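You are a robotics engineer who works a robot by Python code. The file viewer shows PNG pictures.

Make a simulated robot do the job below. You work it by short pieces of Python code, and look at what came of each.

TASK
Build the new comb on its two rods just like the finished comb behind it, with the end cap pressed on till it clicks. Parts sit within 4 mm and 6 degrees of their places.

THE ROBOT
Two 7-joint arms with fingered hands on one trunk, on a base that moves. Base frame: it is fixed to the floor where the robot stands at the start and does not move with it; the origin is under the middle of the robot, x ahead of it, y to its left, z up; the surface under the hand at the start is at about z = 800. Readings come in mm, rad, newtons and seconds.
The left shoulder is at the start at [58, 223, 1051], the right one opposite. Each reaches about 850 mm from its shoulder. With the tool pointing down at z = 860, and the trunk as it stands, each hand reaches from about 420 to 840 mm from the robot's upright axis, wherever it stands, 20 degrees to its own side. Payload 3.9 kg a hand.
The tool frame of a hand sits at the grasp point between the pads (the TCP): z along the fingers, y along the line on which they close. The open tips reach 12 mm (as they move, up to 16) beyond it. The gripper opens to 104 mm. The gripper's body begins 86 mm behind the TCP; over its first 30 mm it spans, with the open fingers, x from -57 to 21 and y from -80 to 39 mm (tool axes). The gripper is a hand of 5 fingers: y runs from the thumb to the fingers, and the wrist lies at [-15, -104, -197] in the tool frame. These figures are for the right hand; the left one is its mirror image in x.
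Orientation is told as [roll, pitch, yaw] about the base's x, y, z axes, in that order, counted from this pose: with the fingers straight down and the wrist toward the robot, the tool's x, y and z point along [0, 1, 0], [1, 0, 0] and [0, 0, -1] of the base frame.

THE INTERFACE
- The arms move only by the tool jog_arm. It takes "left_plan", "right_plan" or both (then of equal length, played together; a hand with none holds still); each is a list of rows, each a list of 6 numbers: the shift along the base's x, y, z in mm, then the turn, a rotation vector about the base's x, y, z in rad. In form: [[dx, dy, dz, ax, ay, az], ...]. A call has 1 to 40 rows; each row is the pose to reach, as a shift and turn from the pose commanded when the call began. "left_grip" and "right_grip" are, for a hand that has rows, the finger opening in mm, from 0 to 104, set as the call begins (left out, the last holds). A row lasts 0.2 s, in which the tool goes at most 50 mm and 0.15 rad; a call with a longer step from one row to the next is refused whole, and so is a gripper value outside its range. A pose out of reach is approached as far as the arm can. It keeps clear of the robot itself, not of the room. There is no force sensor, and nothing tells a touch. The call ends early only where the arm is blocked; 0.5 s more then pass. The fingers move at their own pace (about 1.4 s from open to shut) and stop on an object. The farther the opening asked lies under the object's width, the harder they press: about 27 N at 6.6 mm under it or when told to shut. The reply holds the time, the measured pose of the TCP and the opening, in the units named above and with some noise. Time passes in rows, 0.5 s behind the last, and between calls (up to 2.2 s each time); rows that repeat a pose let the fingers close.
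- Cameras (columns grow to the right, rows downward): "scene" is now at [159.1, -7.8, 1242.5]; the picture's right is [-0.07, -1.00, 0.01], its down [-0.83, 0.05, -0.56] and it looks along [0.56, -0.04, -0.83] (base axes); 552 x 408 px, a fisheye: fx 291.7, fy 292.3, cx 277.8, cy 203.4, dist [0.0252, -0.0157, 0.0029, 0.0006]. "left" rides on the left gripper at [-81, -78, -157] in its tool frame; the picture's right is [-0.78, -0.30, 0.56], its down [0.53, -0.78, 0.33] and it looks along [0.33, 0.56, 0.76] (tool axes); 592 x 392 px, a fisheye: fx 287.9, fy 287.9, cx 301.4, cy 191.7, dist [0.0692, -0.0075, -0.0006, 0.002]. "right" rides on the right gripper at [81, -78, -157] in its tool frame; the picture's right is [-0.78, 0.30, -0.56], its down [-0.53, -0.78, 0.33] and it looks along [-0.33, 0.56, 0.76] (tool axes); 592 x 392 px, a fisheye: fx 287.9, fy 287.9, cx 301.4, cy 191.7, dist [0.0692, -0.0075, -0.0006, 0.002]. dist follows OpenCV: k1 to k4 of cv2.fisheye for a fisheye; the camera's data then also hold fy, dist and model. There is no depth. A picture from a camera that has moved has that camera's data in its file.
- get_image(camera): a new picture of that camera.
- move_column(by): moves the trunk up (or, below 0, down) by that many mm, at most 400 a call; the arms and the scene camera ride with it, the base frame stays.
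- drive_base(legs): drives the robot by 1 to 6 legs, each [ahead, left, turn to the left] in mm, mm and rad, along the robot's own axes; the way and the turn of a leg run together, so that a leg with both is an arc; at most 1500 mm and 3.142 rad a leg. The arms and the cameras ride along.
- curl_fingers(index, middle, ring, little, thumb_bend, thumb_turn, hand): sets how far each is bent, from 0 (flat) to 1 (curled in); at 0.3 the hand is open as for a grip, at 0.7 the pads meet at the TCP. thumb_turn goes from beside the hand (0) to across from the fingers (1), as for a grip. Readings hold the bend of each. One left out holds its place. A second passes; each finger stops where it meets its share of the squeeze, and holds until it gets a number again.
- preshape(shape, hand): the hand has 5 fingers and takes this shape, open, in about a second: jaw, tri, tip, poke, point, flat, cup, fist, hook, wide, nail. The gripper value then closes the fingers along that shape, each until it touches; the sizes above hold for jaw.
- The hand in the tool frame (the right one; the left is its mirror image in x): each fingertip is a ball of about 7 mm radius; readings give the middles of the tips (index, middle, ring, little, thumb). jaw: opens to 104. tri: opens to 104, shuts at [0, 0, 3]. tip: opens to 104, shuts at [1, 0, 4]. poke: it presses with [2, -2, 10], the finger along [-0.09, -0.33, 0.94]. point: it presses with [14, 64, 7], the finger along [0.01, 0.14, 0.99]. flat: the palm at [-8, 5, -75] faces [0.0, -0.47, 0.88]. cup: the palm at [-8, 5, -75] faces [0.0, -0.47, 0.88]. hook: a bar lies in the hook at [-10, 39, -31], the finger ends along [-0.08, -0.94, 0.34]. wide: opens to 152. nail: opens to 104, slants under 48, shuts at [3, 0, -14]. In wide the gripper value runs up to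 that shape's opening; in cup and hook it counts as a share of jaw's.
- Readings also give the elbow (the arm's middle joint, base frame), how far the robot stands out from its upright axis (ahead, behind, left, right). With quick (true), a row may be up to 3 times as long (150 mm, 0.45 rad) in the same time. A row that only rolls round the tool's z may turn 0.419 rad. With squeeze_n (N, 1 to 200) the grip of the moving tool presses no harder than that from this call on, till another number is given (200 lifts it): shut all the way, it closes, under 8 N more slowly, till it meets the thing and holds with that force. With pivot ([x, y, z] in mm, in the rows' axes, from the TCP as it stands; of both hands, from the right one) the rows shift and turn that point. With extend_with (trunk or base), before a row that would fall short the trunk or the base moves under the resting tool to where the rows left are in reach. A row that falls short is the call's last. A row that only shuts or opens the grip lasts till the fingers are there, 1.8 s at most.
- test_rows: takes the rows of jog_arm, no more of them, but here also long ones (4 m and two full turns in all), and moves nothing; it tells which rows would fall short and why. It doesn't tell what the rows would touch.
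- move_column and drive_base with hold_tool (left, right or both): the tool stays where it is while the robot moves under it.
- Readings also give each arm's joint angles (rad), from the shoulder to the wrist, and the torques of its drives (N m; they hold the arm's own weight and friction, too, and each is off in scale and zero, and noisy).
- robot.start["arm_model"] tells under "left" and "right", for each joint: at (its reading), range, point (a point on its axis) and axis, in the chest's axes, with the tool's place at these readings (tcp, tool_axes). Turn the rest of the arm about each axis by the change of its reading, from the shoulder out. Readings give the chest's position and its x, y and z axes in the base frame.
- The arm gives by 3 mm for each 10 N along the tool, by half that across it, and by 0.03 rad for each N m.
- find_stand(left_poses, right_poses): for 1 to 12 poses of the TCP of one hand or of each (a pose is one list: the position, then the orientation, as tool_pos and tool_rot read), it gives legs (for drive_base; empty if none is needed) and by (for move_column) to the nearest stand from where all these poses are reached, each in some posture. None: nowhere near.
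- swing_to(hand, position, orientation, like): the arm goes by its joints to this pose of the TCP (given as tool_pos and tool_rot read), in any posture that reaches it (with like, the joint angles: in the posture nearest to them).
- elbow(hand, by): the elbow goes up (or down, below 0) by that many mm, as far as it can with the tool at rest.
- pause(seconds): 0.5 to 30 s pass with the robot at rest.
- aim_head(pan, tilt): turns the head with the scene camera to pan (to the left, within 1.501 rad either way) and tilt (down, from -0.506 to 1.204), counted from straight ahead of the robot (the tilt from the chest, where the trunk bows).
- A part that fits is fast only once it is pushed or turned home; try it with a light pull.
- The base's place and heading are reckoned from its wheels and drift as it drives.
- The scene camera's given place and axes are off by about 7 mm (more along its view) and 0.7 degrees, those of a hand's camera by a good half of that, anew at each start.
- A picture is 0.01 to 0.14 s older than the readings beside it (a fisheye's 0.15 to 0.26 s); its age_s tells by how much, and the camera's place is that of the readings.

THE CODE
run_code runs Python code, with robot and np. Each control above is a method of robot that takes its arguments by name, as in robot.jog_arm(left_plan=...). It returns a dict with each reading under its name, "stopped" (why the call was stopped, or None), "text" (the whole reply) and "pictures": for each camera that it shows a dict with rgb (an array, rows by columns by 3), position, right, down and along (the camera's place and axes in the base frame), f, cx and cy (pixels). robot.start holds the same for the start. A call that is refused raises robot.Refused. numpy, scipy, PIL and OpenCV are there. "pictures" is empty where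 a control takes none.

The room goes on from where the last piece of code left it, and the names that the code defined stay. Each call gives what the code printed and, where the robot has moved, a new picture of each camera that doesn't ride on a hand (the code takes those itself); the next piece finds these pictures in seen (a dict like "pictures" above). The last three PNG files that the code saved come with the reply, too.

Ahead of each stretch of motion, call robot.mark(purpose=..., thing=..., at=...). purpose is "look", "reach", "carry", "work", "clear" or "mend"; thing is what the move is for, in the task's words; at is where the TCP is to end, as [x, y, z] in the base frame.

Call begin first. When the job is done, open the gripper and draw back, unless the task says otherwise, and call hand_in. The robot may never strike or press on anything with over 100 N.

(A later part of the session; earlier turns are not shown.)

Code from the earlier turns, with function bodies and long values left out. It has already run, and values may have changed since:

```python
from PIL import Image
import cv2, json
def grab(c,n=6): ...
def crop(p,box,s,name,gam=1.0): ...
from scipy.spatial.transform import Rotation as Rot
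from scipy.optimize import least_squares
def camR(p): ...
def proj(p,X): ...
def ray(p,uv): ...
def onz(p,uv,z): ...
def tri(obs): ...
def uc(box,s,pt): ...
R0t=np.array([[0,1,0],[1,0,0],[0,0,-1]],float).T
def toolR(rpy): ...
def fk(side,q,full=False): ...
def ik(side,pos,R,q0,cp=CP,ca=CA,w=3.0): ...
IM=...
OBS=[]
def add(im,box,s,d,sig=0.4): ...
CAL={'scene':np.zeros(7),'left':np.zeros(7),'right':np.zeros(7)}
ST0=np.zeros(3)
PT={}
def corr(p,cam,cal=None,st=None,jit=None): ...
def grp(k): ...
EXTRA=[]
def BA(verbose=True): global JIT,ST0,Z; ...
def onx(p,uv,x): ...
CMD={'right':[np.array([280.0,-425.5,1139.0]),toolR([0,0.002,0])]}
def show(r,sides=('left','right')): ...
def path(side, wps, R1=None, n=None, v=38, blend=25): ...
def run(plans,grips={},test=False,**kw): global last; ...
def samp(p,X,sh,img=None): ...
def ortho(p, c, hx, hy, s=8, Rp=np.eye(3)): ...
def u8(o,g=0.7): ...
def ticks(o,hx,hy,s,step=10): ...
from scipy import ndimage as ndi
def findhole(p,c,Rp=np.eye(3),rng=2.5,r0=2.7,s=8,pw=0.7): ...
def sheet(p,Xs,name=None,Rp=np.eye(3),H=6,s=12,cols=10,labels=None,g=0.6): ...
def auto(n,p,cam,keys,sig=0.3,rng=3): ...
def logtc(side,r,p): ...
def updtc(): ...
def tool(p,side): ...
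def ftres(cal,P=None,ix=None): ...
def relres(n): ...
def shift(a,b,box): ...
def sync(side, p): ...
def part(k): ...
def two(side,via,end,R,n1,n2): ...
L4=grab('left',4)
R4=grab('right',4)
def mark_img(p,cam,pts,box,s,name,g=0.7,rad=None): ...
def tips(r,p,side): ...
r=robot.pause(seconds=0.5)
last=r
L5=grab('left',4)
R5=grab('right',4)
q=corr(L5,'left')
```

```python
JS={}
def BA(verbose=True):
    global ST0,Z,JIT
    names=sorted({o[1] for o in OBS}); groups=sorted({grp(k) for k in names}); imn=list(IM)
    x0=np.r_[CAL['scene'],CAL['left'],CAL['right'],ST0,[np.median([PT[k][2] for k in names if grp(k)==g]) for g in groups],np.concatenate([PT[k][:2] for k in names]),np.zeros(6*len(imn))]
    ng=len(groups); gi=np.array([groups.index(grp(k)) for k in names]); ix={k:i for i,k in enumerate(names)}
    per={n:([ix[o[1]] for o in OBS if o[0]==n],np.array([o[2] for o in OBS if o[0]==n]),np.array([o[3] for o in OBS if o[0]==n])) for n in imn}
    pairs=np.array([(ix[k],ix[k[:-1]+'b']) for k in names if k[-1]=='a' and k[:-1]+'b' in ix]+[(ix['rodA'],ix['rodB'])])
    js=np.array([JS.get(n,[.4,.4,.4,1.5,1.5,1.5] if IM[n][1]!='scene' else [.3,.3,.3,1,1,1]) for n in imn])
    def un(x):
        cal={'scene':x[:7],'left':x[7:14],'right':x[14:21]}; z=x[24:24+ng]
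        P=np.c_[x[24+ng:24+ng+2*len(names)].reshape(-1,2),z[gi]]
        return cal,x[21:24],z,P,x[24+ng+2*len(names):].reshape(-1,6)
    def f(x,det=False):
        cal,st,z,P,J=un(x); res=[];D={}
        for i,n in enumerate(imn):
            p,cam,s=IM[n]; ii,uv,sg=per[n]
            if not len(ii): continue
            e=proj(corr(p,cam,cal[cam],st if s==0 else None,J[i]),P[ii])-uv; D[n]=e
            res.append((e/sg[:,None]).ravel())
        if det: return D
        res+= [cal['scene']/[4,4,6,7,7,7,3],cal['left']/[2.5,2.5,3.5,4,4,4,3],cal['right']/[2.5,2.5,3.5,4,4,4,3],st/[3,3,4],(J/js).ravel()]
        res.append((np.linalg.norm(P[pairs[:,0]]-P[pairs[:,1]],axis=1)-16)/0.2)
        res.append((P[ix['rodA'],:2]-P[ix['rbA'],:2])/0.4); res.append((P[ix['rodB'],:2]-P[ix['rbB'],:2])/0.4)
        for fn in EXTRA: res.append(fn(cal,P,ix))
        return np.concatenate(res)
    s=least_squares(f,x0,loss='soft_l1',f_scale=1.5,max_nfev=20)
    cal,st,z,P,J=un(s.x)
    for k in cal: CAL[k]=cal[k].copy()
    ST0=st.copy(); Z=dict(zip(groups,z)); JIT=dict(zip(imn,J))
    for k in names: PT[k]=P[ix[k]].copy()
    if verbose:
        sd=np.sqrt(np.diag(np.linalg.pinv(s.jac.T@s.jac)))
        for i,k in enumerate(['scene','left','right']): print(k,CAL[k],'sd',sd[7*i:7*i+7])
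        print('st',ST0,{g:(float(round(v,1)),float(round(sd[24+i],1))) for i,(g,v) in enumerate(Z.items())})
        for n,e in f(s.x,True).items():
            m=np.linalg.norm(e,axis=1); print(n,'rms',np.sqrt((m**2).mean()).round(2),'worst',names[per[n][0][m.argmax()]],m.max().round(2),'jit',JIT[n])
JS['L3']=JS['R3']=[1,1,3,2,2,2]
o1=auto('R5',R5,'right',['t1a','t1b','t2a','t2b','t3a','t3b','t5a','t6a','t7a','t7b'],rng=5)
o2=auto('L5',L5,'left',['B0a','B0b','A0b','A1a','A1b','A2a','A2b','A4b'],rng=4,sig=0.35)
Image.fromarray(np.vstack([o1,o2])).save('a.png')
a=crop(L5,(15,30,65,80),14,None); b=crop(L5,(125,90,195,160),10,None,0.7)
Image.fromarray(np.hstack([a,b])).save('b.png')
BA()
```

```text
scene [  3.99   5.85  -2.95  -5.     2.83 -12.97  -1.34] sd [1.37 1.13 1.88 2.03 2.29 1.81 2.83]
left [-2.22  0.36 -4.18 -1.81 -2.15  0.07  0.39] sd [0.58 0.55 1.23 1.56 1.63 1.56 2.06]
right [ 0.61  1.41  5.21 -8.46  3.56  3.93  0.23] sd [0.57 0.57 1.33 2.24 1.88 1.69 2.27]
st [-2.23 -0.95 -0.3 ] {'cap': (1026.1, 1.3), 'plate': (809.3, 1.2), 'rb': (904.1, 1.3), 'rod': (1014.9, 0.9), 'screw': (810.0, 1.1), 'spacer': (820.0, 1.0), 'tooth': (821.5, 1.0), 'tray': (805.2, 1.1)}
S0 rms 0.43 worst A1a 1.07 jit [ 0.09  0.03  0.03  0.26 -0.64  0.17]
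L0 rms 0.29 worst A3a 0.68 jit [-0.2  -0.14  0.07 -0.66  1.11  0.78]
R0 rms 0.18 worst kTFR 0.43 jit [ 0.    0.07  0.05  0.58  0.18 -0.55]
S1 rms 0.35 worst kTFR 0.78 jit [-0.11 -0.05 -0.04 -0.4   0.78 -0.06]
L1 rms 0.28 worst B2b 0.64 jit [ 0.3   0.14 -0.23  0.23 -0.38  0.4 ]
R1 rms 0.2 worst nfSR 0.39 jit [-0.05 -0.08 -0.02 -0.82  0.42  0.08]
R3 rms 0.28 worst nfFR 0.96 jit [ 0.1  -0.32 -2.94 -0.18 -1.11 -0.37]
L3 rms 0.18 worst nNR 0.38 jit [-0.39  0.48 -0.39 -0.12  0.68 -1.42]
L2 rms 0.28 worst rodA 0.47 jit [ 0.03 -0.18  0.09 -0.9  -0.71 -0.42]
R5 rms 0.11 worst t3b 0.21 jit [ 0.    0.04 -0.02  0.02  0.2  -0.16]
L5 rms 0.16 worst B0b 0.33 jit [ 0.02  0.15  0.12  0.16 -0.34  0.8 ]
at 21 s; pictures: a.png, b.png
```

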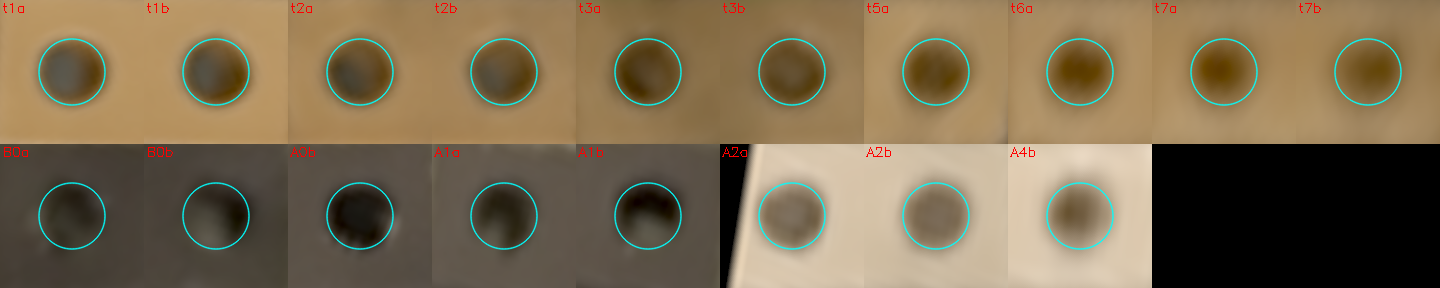

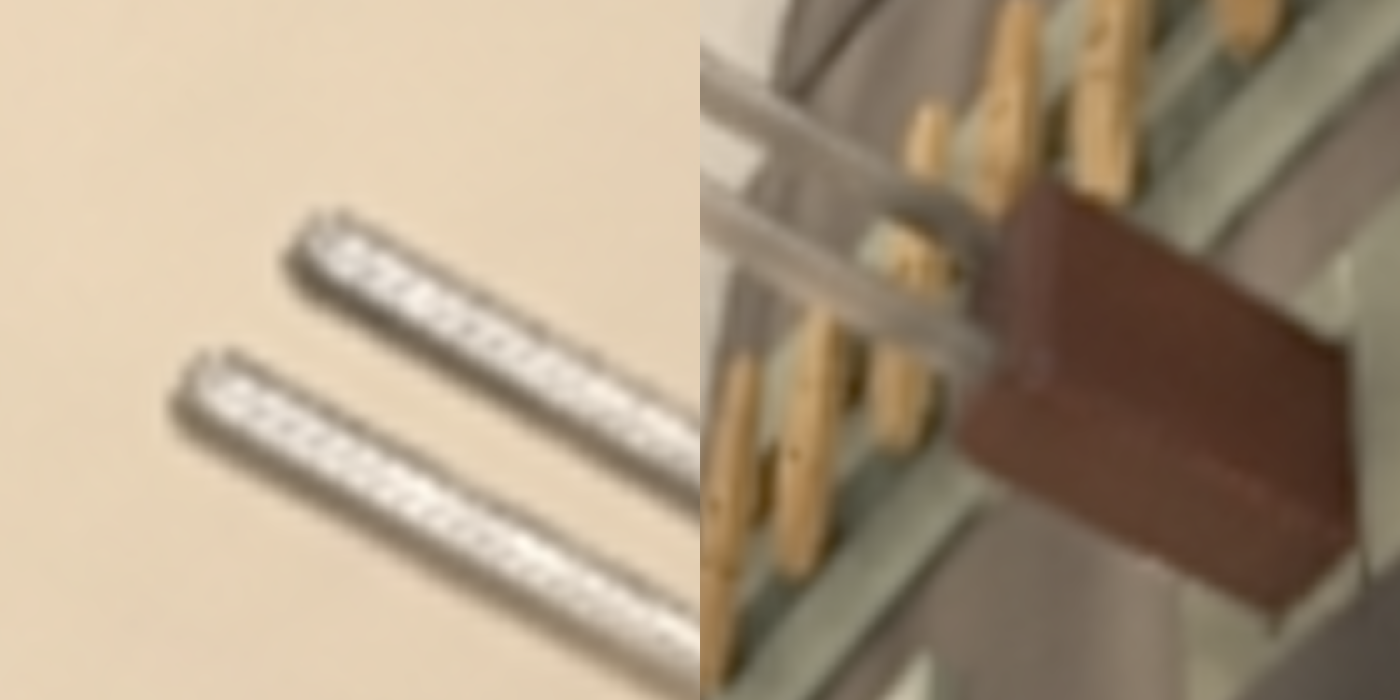

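```python
add('L5',(15,30),14,{'rodA':(218,398),'rodB':(332,258)},0.3)
BA(); 
for k in ['rodA','rodB','t3a','t3b','B0a','B0b']: print(k,PT[k])
print(tips(last,R5,'right')[[0,1,4]],tips(last,L5,'left')[[0,4]])
robot.mark(purpose='reach',thing='first tooth and first dark spacer',at=[428.3,-234.6,822.4])
pl={'right':[(CMD['right'][0]+[0.8,0,0],CMD['right'][1])]*2,'left':[(CMD['left'][0]+[0,0,-0.7],CMD['left'][1])]*2}
r=run(pl,{'right':0,'left':0},squeeze_n=15); show(r)
r=robot.pause(seconds=0.5); show(r); last=r
L6=grab('left',4); R6=grab('right',4)
crop(R6,(220,170,380,310),8,'a.png',0.7); crop(L6,(240,170,400,310),8,'b.png',0.6)
```

```text
scene [  4.4    6.13  -2.73  -4.54   2.15 -13.03  -1.61] sd [1.35 1.13 1.9  2.03 2.26 1.81 2.89]
left [-1.88  0.47 -4.38 -1.37 -3.29 -0.17  0.2 ] sd [0.56 0.54 1.22 1.52 1.54 1.53 2.07]
right [ 0.59  1.46  5.41 -8.32  3.69  3.92  0.03] sd [0.57 0.56 1.32 2.24 1.88 1.7  2.27]
st [-2.24 -0.92 -0.34] {'cap': (1026.1, 1.3), 'plate': (809.1, 1.2), 'rb': (904.0, 1.3), 'rod': (1014.6, 0.9), 'screw': (809.8, 1.1), 'spacer': (819.9, 1.0), 'tooth': (821.3, 1.0), 'tray': (805.0, 1.1)}
S0 rms 0.44 worst A1a 1.06 jit [ 0.09  0.04  0.04  0.29 -0.69  0.18]
L0 rms 0.29 worst B3a 0.66 jit [-0.2  -0.14  0.06 -0.68  1.14  0.81]
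R0 rms 0.18 worst kTFR 0.42 jit [ 0.    0.06  0.06  0.54  0.13 -0.59]
S1 rms 0.35 worst kTFR 0.76 jit [-0.12 -0.05 -0.05 -0.42  0.82 -0.07]
L1 rms 0.28 worst B2b 0.65 jit [ 0.32  0.1  -0.29  0.24 -0.18  0.43]
R1 rms 0.2 worst nfSR 0.39 jit [-0.06 -0.09 -0.02 -0.86  0.45  0.04]
R3 rms 0.28 worst nfFR 0.96 jit [ 0.1  -0.31 -2.95 -0.15 -1.13 -0.33]
L3 rms 0.18 worst nNR 0.41 jit [-0.33  0.18 -0.76  0.65  0.16 -1.54]
L2 rms 0.28 worst rodA 0.45 jit [ 0.01 -0.16  0.06 -0.7  -0.66 -0.49]
R5 rms 0.11 worst t3b 0.21 jit [ 0.01  0.05 -0.04  0.06  0.25 -0.12]
L5 rms 0.14 worst B0a 0.3 jit [ 0.02  0.23  0.23 -1.11 -0.16  0.89]
rodA [ 389.14   32.81 1014.64]
rodB [ 389.09   16.8  1014.64]
t3a [ 428.32 -226.99  821.3 ]
t3b [ 428.88 -242.96  821.3 ]
B0a [329.74 162.16 819.92]
B0b [329.55 146.23 819.92]
[[ 443.14 -225.04  818.58]
 [ 444.05 -243.32  818.35]
 [ 410.71 -235.3   818.85]] [[329.3  127.77 818.31]
 [329.52 180.77 818.92]]
t 22.3 stopped None
left [329.6, 154.2, 821.4] [0.0, 0.002, -1.571] gap 23.3 tips [[0.7, 17.7, 3.4], [9.0, -4.1, -54.0]] [0.1, -21.1, 3.3] q [1.529, 0.986, -1.4, 1.908, 1.883, -1.107, -0.754]
right [426.9, -234.4, 822.3] [-0.003, -0.048, 0.033] gap 9.5 tips [[9.1, 10.5, 3.6], [-8.1, 13.6, 4.3]] [-0.2, -12.0, 3.5] q [1.302, 0.995, -1.147, 2.028, -2.327, 1.306, -2.171]
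t 22.8 stopped None
left [329.6, 154.3, 821.4] [0.0, 0.002, -1.571] gap 23.3 tips [[0.7, 17.7, 3.4], [8.9, -3.0, -58.6]] [0.1, -21.1, 3.3] q [1.529, 0.986, -1.4, 1.908, 1.883, -1.107, -0.754]
right [427.0, -234.5, 822.3] [-0.003, -0.048, 0.033] gap 10.2 tips [[9.1, 10.5, 3.6], [-8.1, 13.6, 4.3]] [-0.2, -12.0, 3.5] q [1.302, 0.995, -1.147, 2.028, -2.327, 1.306, -2.171]
at 23 s; pictures: scene, a.png, b.png
```

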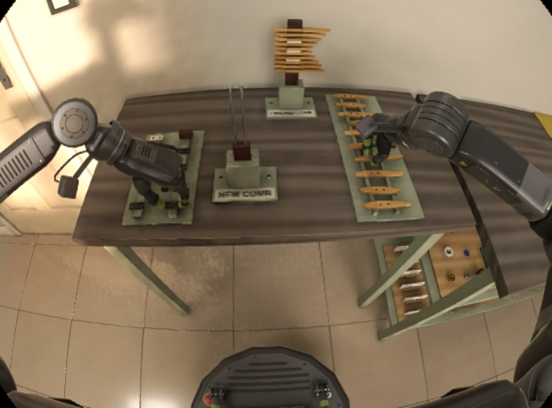

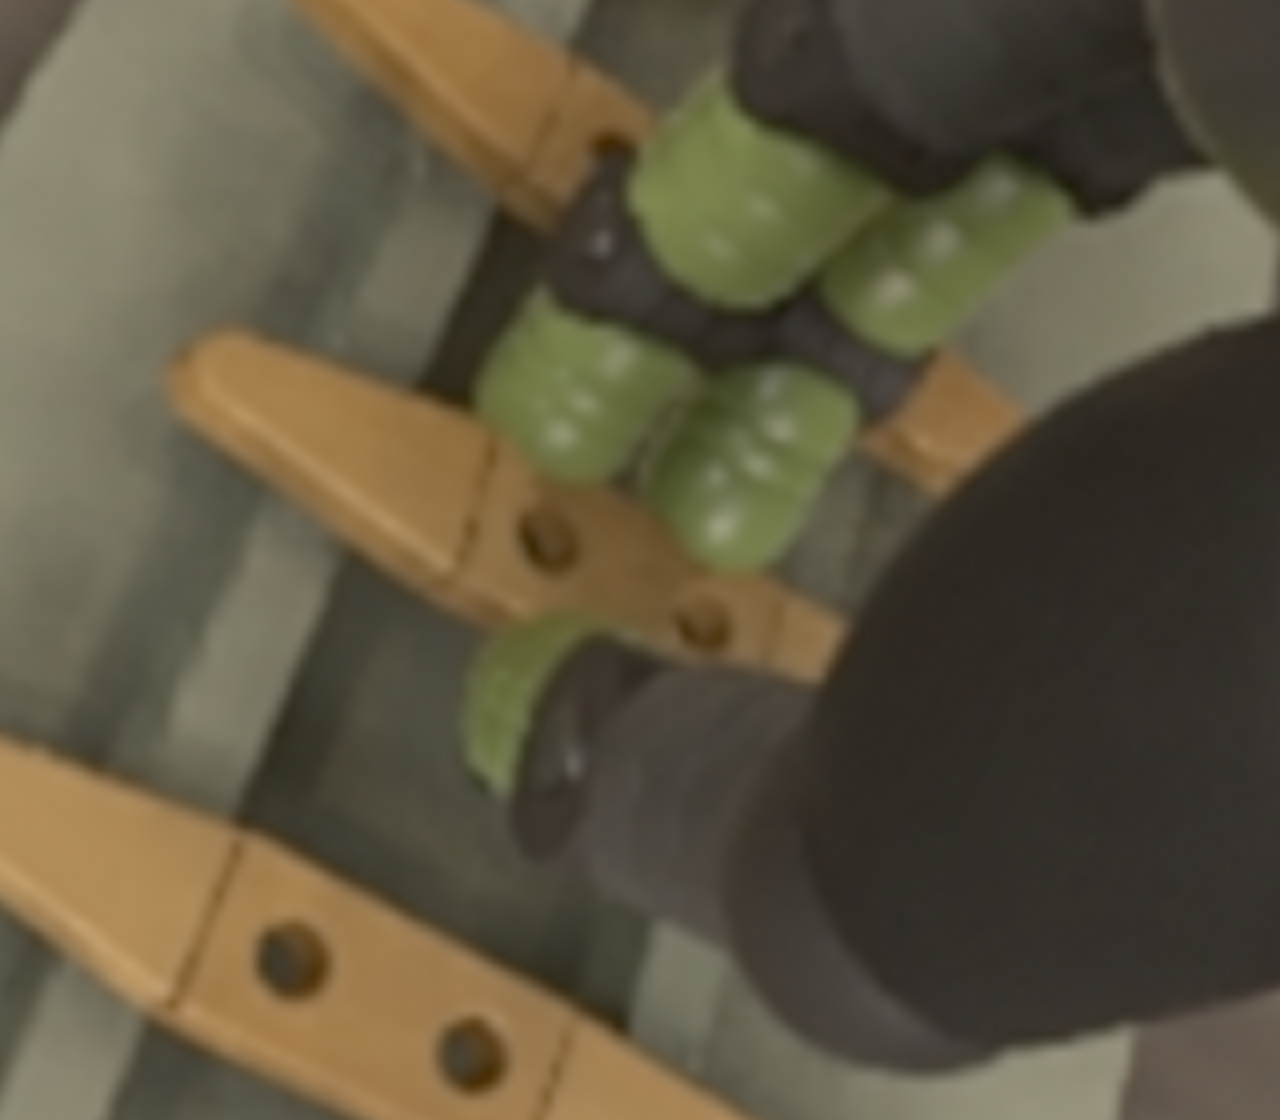

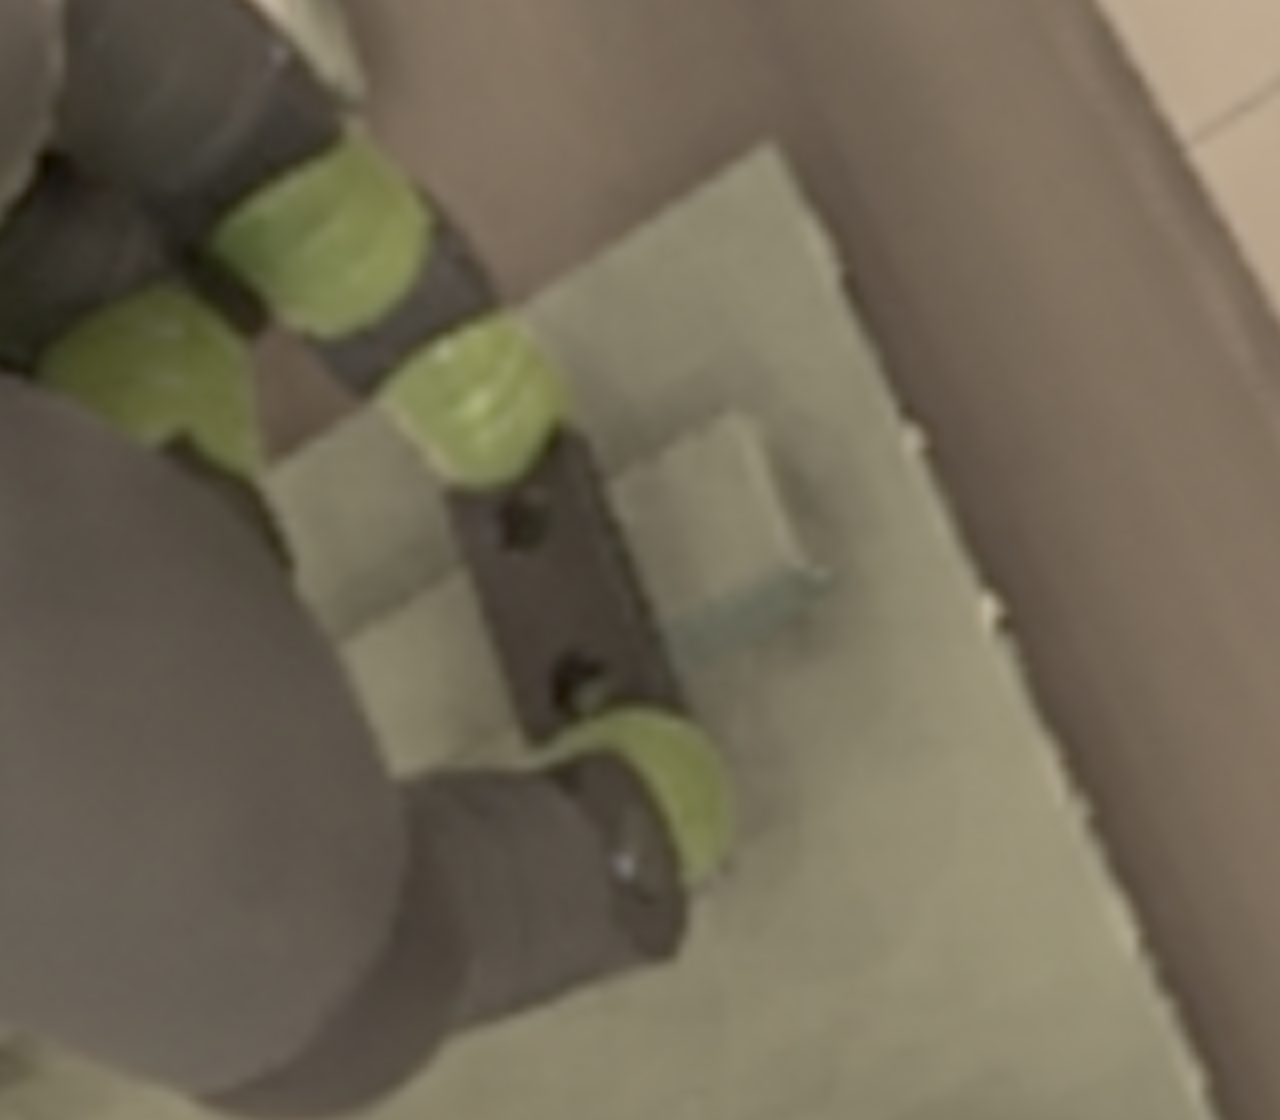

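```python
robot.mark(purpose='carry',thing='first tooth and first dark spacer',at=[428,-234.6,850])
def lift(side,zs): return [(CMD[side][0]+[0,0,z],CMD[side][1]) for z in zs]
r=run({'right':lift('right',[4,12,22,28]),'left':lift('left',[4,12,22,28])})
r=robot.pause(seconds=0.5); show(r); last=r
L7=grab('left',4); R7=grab('right',4); S7=grab('scene',6)
a=crop(R7,(220,170,380,310),5,None,0.7); b=crop(L7,(240,170,400,310),5,None,0.6)
Image.fromarray(np.hstack([a,b])).save('a.png')
a=crop(L7,(155,40,225,100),12,None,0.7); b=crop(S7,(130,165,200,225),12,None,0.6)
Image.fromarray(np.hstack([a,b])).save('b.png')
for nm,p,sd in[('R6',R6,'right'),('R7',R7,'right'),('L6',L6,'left'),('L7',L7,'left')]:
    q=corr(p,sd); t,R=tool(p,sd); t6,Rr=tool(R6 if sd=='right' else L6,sd); k='t3' if sd=='right' else 'B0'
    print(nm,t,[R.T@(findhole(q,PT[k+e]+t-t6,rng=4)[0]-t) for e in 'ab'])
```

```text
t 24.5 stopped None
left [328.9, 153.6, 848.8] [0.0, 0.002, -1.571] gap 23.3 tips [[0.7, 17.7, 3.4], [8.9, -3.3, -59.8]] [0.1, -21.1, 3.3] q [1.573, 0.986, -1.365, 1.916, 1.913, -1.157, -0.719]
right [427.7, -234.0, 851.2] [-0.003, -0.048, 0.033] gap 10.6 tips [[9.1, 10.5, 3.6], [-8.0, 12.3, 3.4]] [0.7, -12.1, 1.7] q [1.354, 0.993, -1.119, 2.035, -2.267, 1.36, -2.19]
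R6 [ 427.04 -234.54  821.35] [array([ 7.96, -1.05, -0.02]), array([-8.04, -0.39,  0.06])]
R7 [ 427.   -235.03  849.37] [array([ 8.02, -1.02, -0.03]), array([-7.84, -0.39,  0.07])]
L6 [329.23 154.02 820.54] [array([  0.2 , -11.05,   0.66]), array([-0.4 ,  5.65,  0.6 ])]
L7 [328.17 154.07 849.88] [array([  3.91, -11.43,   0.66]), array([-0.58,  5.19,  0.6 ])]
at 25 s; pictures: scene, a.png, b.png
```

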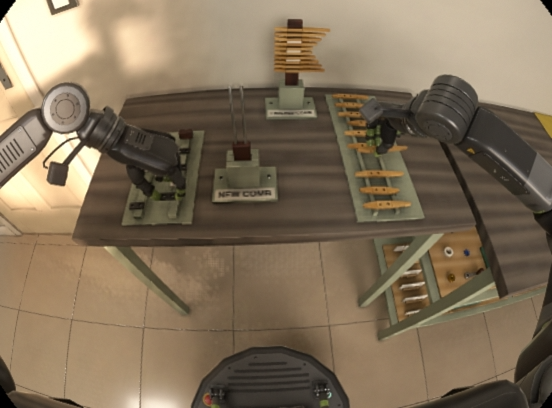

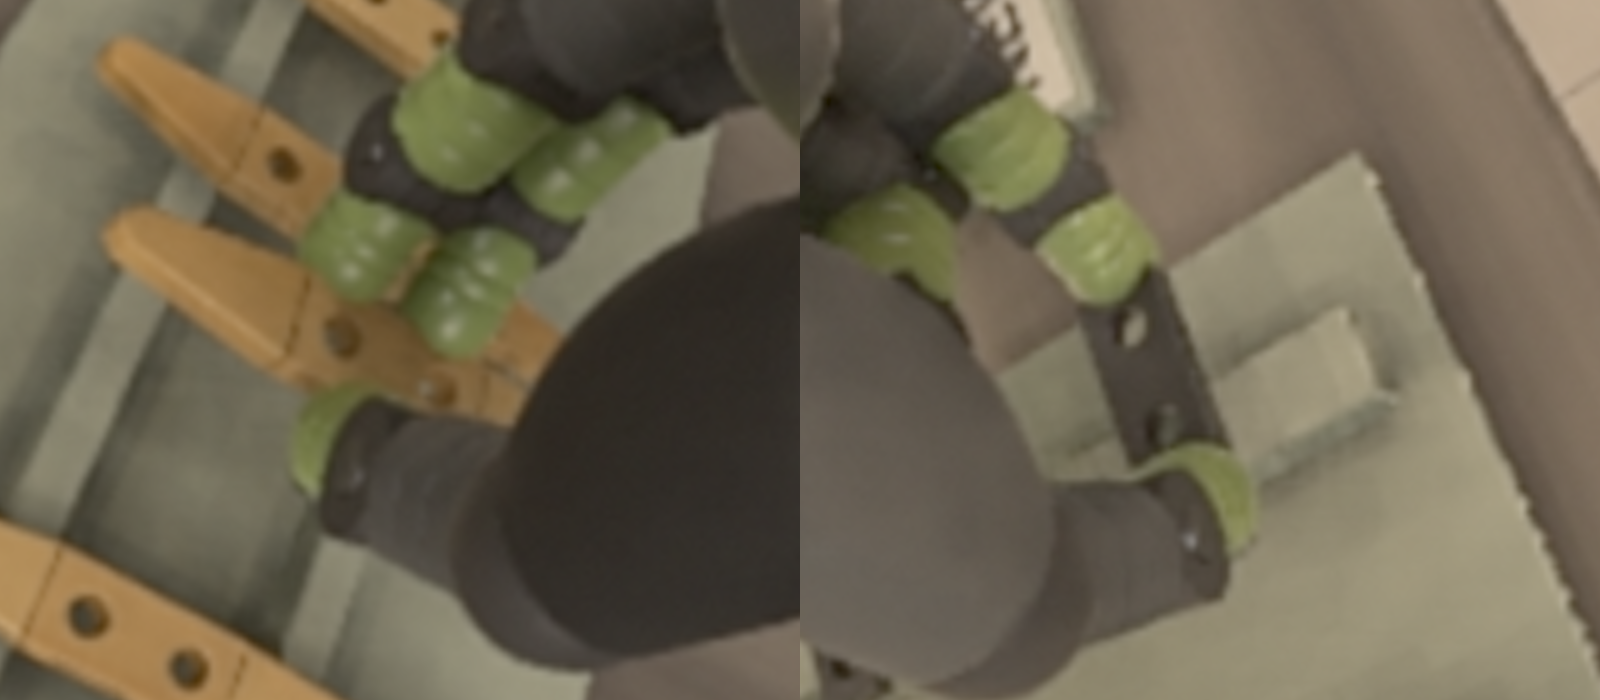

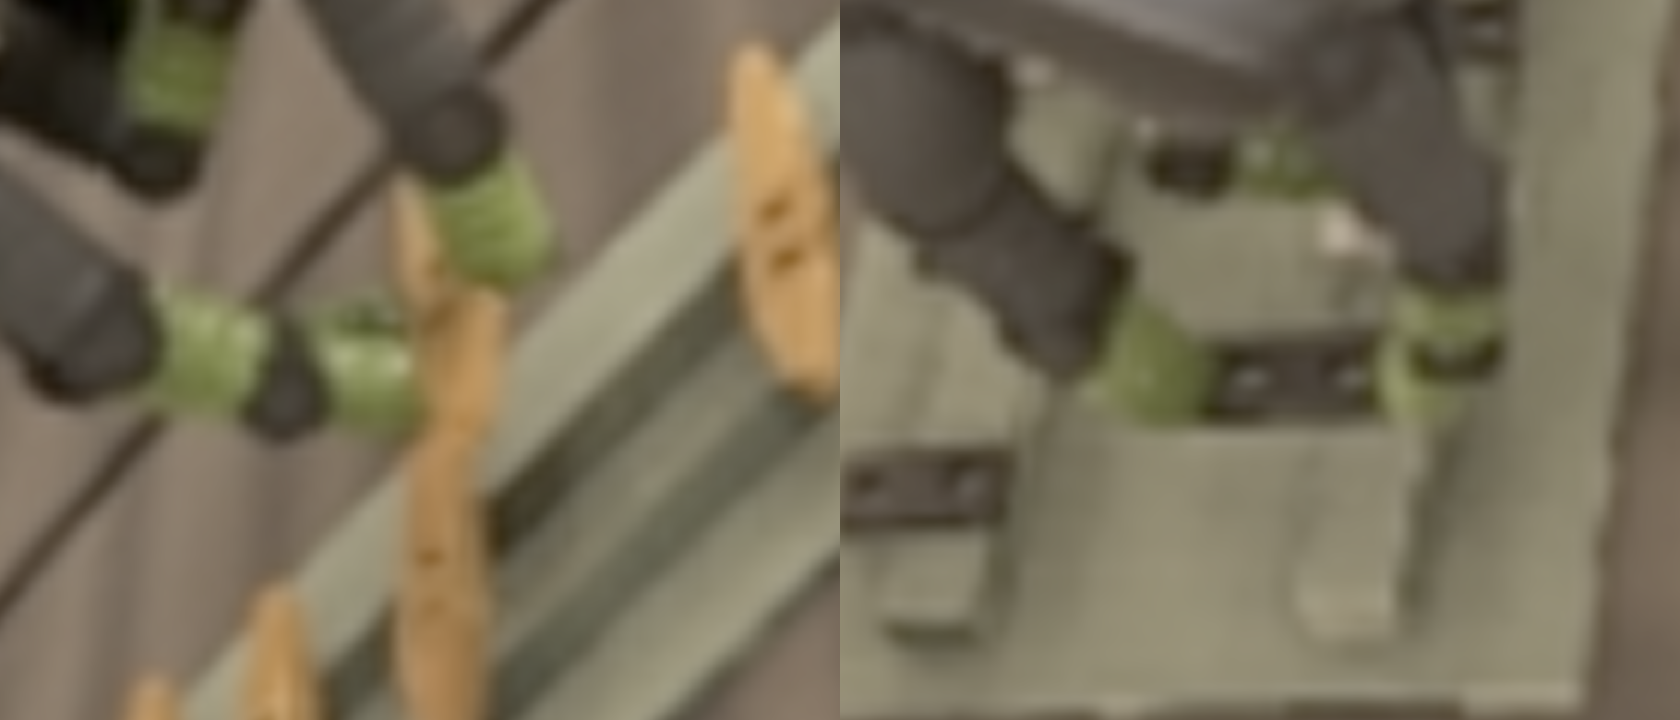

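```python
def settle(n=4):
    global last
    r=robot.pause(seconds=0.5); last=r
    return grab('left',n),grab('right',n),grab('scene',n+2)
sync('right',R7); sync('left',L7)
HH={'right':[np.array([8.0,-1.03,0]),np.array([-7.95,-0.39,0.06])]}
def aim(side,H,R,ztop,rods=None):
    A,B=(PT['rodA'],PT['rodB']) if rods is None else rods
    d=R@(H[0]-H[1]); e=A-B; dy=np.arctan2(e[1],e[0])-np.arctan2(d[1],d[0])
    R2=Rot.from_rotvec([0,0,dy]).as_matrix()@R; c=(A+B)/2; c[2]=ztop
    return c-R2@(H[0]+H[1])/2,R2
g,Rg=aim('right',HH['right'],CMD['right'][1],1037); print(g,Rot.from_matrix(Rg@R0t.T).as_euler('xyz'))
robot.mark(purpose='carry',thing='first tooth',at=[float(x) for x in g])
pl={'right':path('right',[[415,-190,1042],g],Rg,blend=110,n=14),'left':path('left',[[360,156,895]],n=5)}
run(pl,test=True)
r=run(pl)
L8,R8,S8=settle(); show(last); logtc('left',last,L8); logtc('right',last,R8); updtc()
sync('right',R8); sync('left',L8)
def around(p,cam,X,hw,s,g=0.7,pts=None):
    q=p if 'R' in p else corr(p,cam); u=proj(q,X)[0]; box=(int(u[0]-hw),int(u[1]-hw),int(u[0]-hw)+2*hw,int(u[1]-hw)+2*hw); print(cam,'box',box,'s',s)
    return mark_img(q,cam,pts,box,s,None,g) if pts is not None else crop(p,box,s,None,g)
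Cr=(PT['rodA']+PT['rodB'])/2
t,R=tool(R8,'right'); pts=[PT['rodA'],PT['rodB']]+[t+R@x for x in HH['right']]
Image.fromarray(around(R8,'right',Cr+[0,0,10],50,12,pts=pts)).save('a.png')
Image.fromarray(around(L8,'left',Cr+[0,0,10],50,12,pts=pts)).save('b.png')
Image.fromarray(around(S8,'scene',Cr+[0,0,10],40,14,pts=pts)).save('c.png')
```

```text
right at [ 427.   -235.03  849.37] err [-1.14 -0.32 -1.01] rot err [-4.07  1.89  1.5 ]
left at [328.17 154.07 849.88] err [-0.97  0.3   0.67] rot err [ 3.65  0.25 -1.68]
[ 389.82   24.75 1037.07] [ 0.   -0.05 -0.04]
every row is in reach
left fingertips at the last pose, as now bent (base frame): [[361.0, 138.0, 890.0], [370.0, 159.0, 953.0], [386.0, 160.0, 960.0], [398.0, 162.0, 965.0], [361.0, 177.0, 891.0]]
right fingertips at the last pose, as now bent (base frame): [[402.0, 34.0, 1035.0], [402.0, 17.0, 1036.0], [381.0, 1.0, 1103.0], [379.0, -11.0, 1109.0], [379.0, 27.0, 1035.0]]
t 29.0 stopped None
left [361.0, 157.3, 895.1] [0.0, 0.002, -1.571] gap 23.1 tips [[0.7, 17.7, 3.4], [8.9, -3.3, -59.8]] [0.1, -21.1, 3.3] q [1.662, 0.913, -1.333, 1.772, 1.984, -1.265, -0.744]
right [389.0, 24.8, 1040.0] [0.005, -0.048, -0.039] gap 9.6 tips [[7.6, 10.2, 4.3], [-8.0, 12.3, 3.4]] [-1.1, -11.8, 3.2] q [2.098, 0.243, -1.4, 1.724, -1.887, 1.723, -1.677]
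right at [ 388.54   24.4  1040.45] err [-1.28 -0.34  3.39] rot err [4.14 2.64 3.78]
left at [360.64 156.   894.31] err [ 0.64  0.   -0.69] rot err [ 2.25  0.32 -1.43]
right box (235, 195, 335, 295) s 12
left box (74, 11, 174, 111) s 12
scene box (195, 41, 275, 121) s 14
at 29 s; pictures: scene, a.png, b.png, c.png
```

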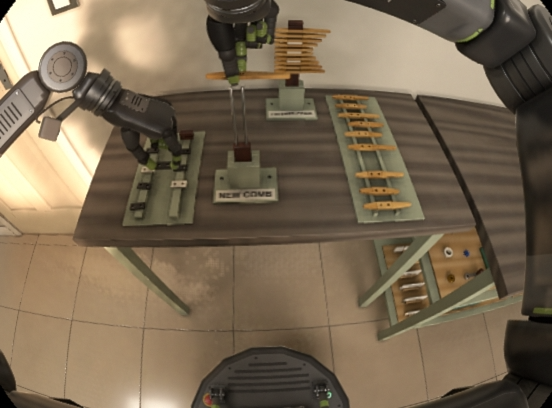

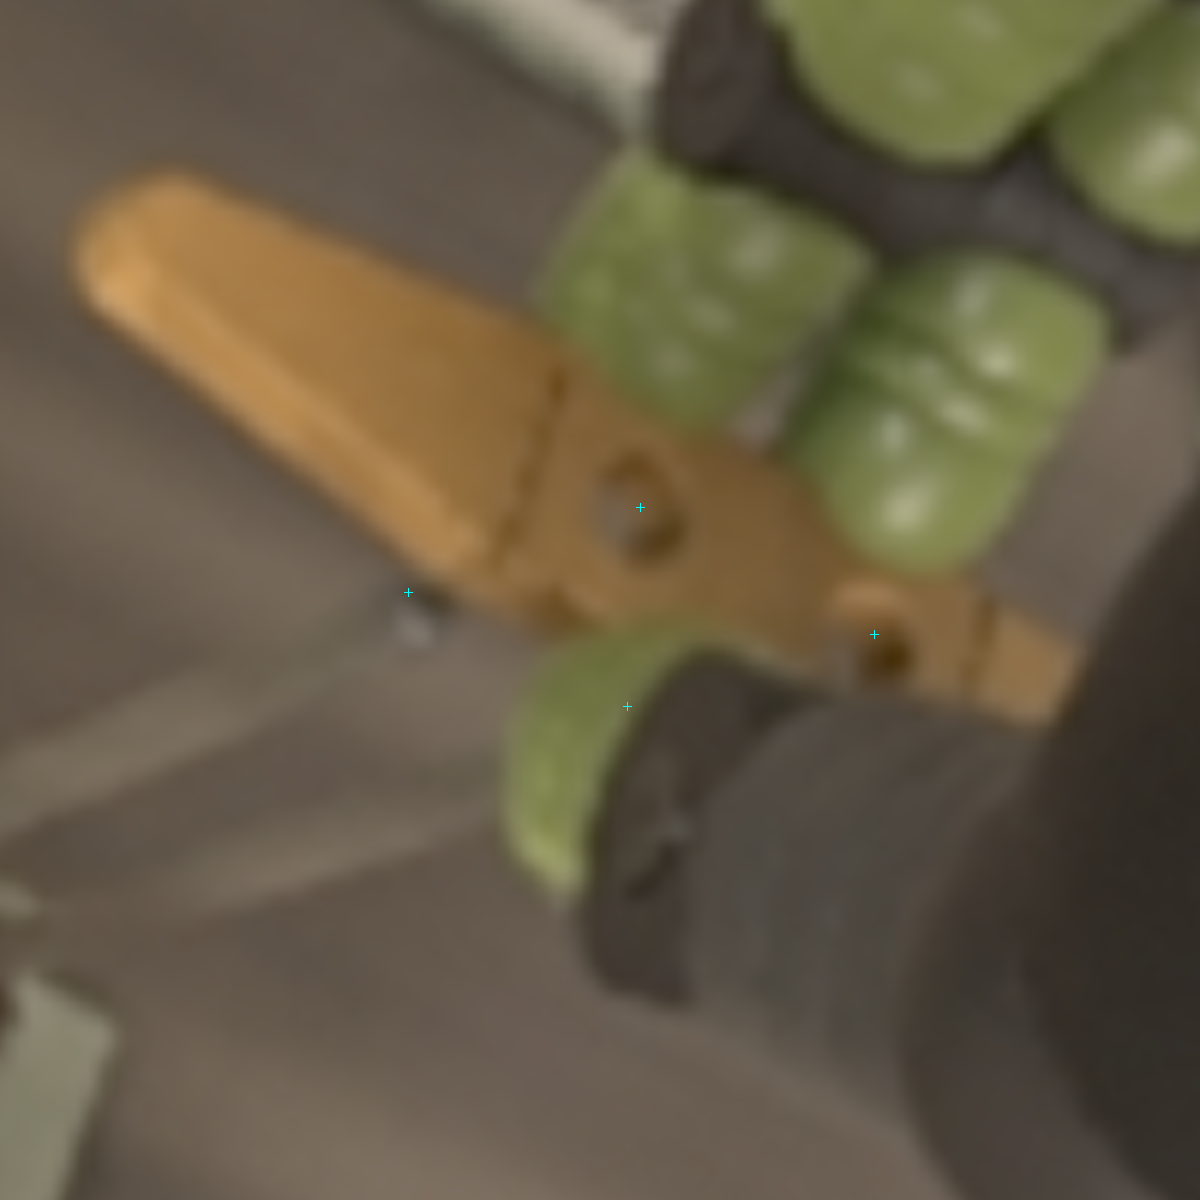

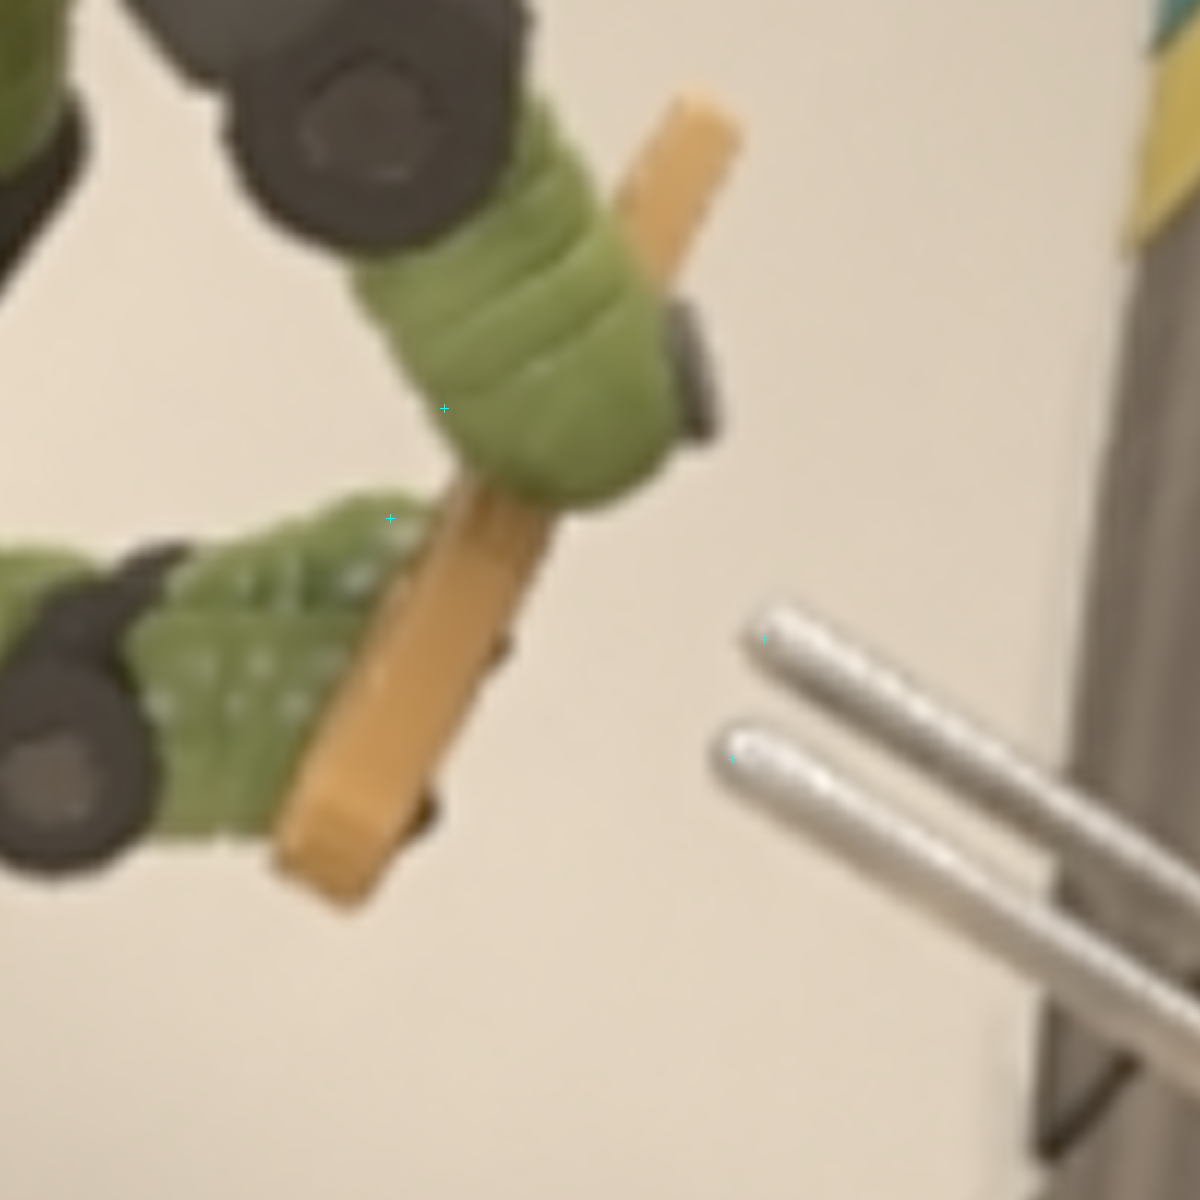

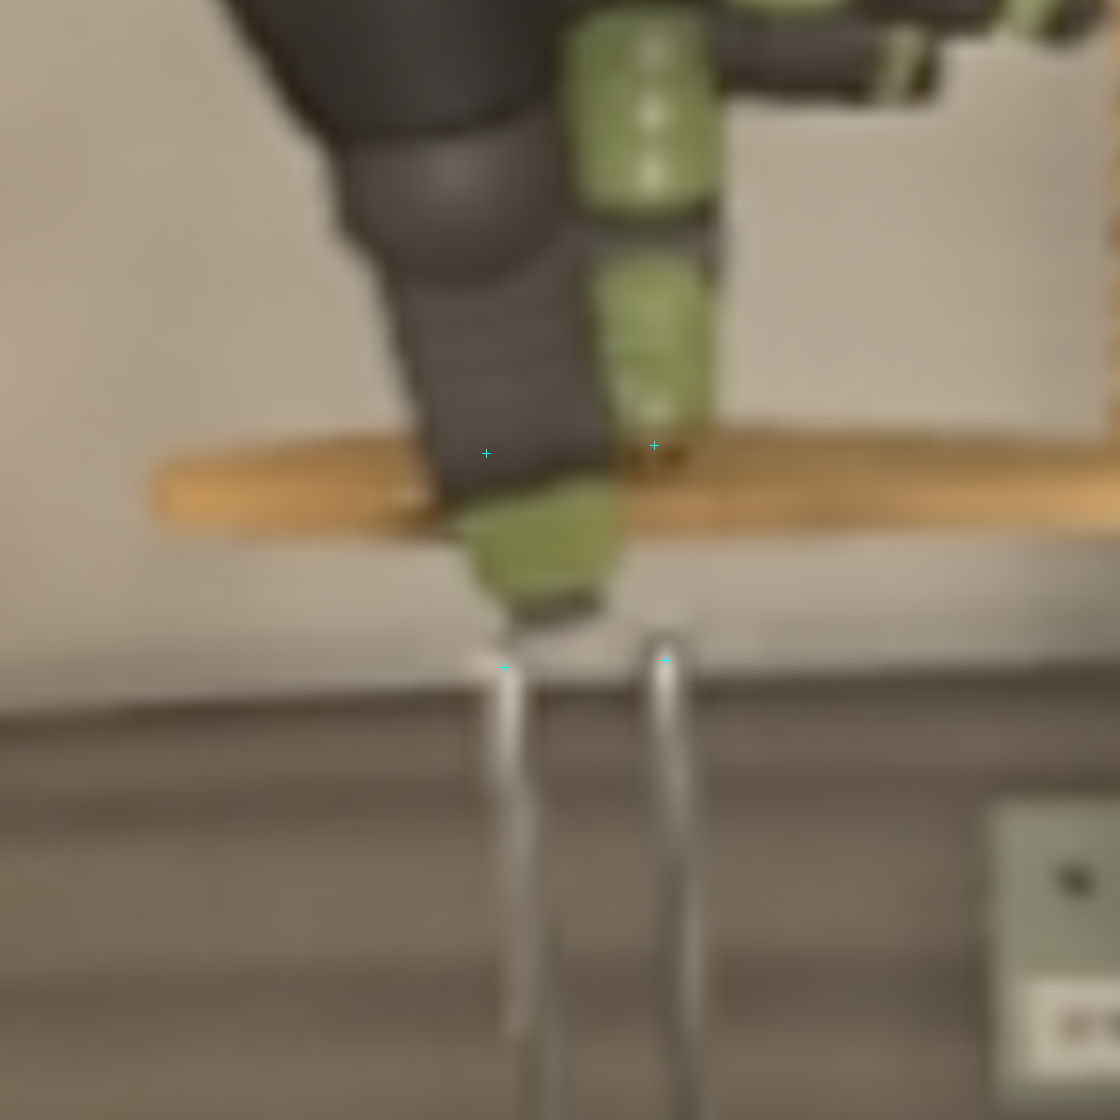

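```python
from scipy.spatial import ConvexHull
def tooth_outline(Lr,Ll=40.3,wt=3.3):
    P=[]
    for sg,L in((1,Ll),(-1,Lr)):
        an=np.linspace(0.1,np.pi-0.1,9); arc=np.c_[wt*np.cos(an),L-wt+wt*np.sin(an)]
        P+= [sg*np.array([7,15.])]+list(sg*arc)+[sg*np.array([-7,15.])]
    return np.array(P)
def prism(ol,th): return np.r_[np.c_[ol,np.zeros(len(ol))],np.c_[ol,-th*np.ones(len(ol))]]
def pose(x): return np.array(x[:3]),Rot.from_euler('xyz',x[3:6]).as_matrix()
def silh(q,V,x,step=1.2):
    t,R=pose(x); W=t+V@R.T; d=W-q['position']; a=t-q['position']; a/=np.linalg.norm(a); e1=np.cross(a,[0,0,1.]); e1/=np.linalg.norm(e1); e2=np.cross(a,e1)
    g=np.c_[d@e1,d@e2]/(d@a)[:,None]; hv=ConvexHull(g).vertices; P=[];T=[]
    for i,j in zip(hv,np.roll(hv,-1)):
        Lp=np.linalg.norm(np.diff(proj(q,W[[i,j]]),axis=0)); n=max(1,int(round(Lp/step)))
        for s in (np.arange(n)+.5)/n: P.append(V[i]+(V[j]-V[i])*s); T.append((V[j]-V[i])/np.linalg.norm(V[j]-V[i]))
    P=np.array(P);T=np.array(T); u=proj(q,t+P@R.T); v=proj(q,t+(P+0.1*T)@R.T)-u; v/=np.linalg.norm(v,axis=1)[:,None]; n=np.c_[v[:,1],-v[:,0]]
    c=proj(q,t+R@V.mean(0))[0]
    if np.mean(((u-c)*n).sum(1))<0: n=-n
    return P,u,n
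def prof(q,u,n,ss):
    pts=(u[:,None,:]+n[:,None,:]*ss[None,:,None]).astype(np.float32)
    return cv2.remap(np.asarray(q['rgb'],np.float32),pts[...,0],pts[...,1],cv2.INTER_CUBIC)
def edge(q,u,n,rng,feat):
    ss=np.arange(-rng-2,rng+2.01,0.1); pr=prof(q,u,n,ss); f=feat(pr)
    g=-ndi.gaussian_filter1d(f,5,axis=1,order=1)*10; g[:,np.abs(ss)>rng]=0; k=g.argmax(1); ar=np.arange(len(u))
    cin=pr[ar,np.clip(k-18,0,len(ss)-1)]; cout=pr[ar,np.clip(k+18,0,len(ss)-1)]
    return ss[k],g[ar,k],cin,cout
def orange(c): return (c[...,0]-c[...,2])/(c.sum(-1)+30)*3
def draw(q,X,hw,s,curves,dots=None,g=0.7):
    u=proj(q,X)[0]; box=(int(u[0]-hw[0]),int(u[1]-hw[1]),int(u[0]-hw[0])+2*hw[0],int(u[1]-hw[1])+2*hw[1]); o=crop(q,box,s,None,g).copy()
    cv=lambda uv: np.round(((uv-box[:2]+.5)*s-.5)*16).astype(np.int32)
    for uv in curves:
        for w in cv(uv): cv2.circle(o,(int(w[0]),int(w[1])),14,(0,255,255),-1,cv2.LINE_AA,4)
    if dots is not None:
        for w in cv(dots): cv2.circle(o,(int(w[0]),int(w[1])),20,(255,0,0),-1,cv2.LINE_AA,4)
    return o
def rodsil(q,A,L=45,r=2.05):
    a=A-q['position']; a/=np.linalg.norm(a); e1=np.cross(a,[0,0,1.]); e1/=np.linalg.norm(e1); e2=np.cross(e1,a)
    an=np.linspace(0,np.pi,7); P=[A+r*(e1*np.cos(x)+e2*np.sin(x)) for x in an]
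    for z in np.arange(3,L,3): P+=[A+e1*r-[0,0,z],A-e1*r-[0,0,z]]
    return proj(q,P)
def holes(q,x,z=0):
    t,R=pose(x); an=np.linspace(0,2*np.pi,12,endpoint=False)
    return proj(q,t+np.r_[np.c_[2.75*np.cos(an),8+2.75*np.sin(an),0*an+z],np.c_[2.75*np.cos(an),-8+2.75*np.sin(an),0*an+z]]@R.T)
V74=prism(tooth_outline(74),6)
Q={'right':corr(R8,'right'),'left':corr(L8,'left'),'scene':corr(S8,'scene')}
x=np.r_[(pts[2]+pts[3])/2,0,0,0.0]; print(x)
def views(Q,V,x,name,dots={}):
    o=[draw(Q[c],Cr+[0,-8,12],hw,s,[silh(Q[c],V,x)[1],rodsil(Q[c],PT['rodA']),rodsil(Q[c],PT['rodB']),holes(Q[c],x)],dots.get(c)) for c,hw,s in [('right',(70,45),7),('left',(45,45),7)]]
    o2=draw(Q['scene'],Cr+[0,-15,0],(70,22),11.5,[silh(Q['scene'],V,x)[1],rodsil(Q['scene'],PT['rodA']),rodsil(Q['scene'],PT['rodB']),holes(Q['scene'],x)],dots.get('scene'))
    Image.fromarray(np.vstack([np.hstack(o),o2])).save(name)
views(Q,V74,x,'a.png')
Image.fromarray(draw(Q['right'],[380,25,930],(110,90),7,[rodsil(Q['right'],PT['rodA'],110),rodsil(Q['right'],PT['rodB'],110),proj(Q['right'],list(PT.values()))])).save('b.png')
```

```text
[ 387.84   24.46 1040.39    0.      0.      0.  ]
at 29 s; pictures: a.png, b.png
```

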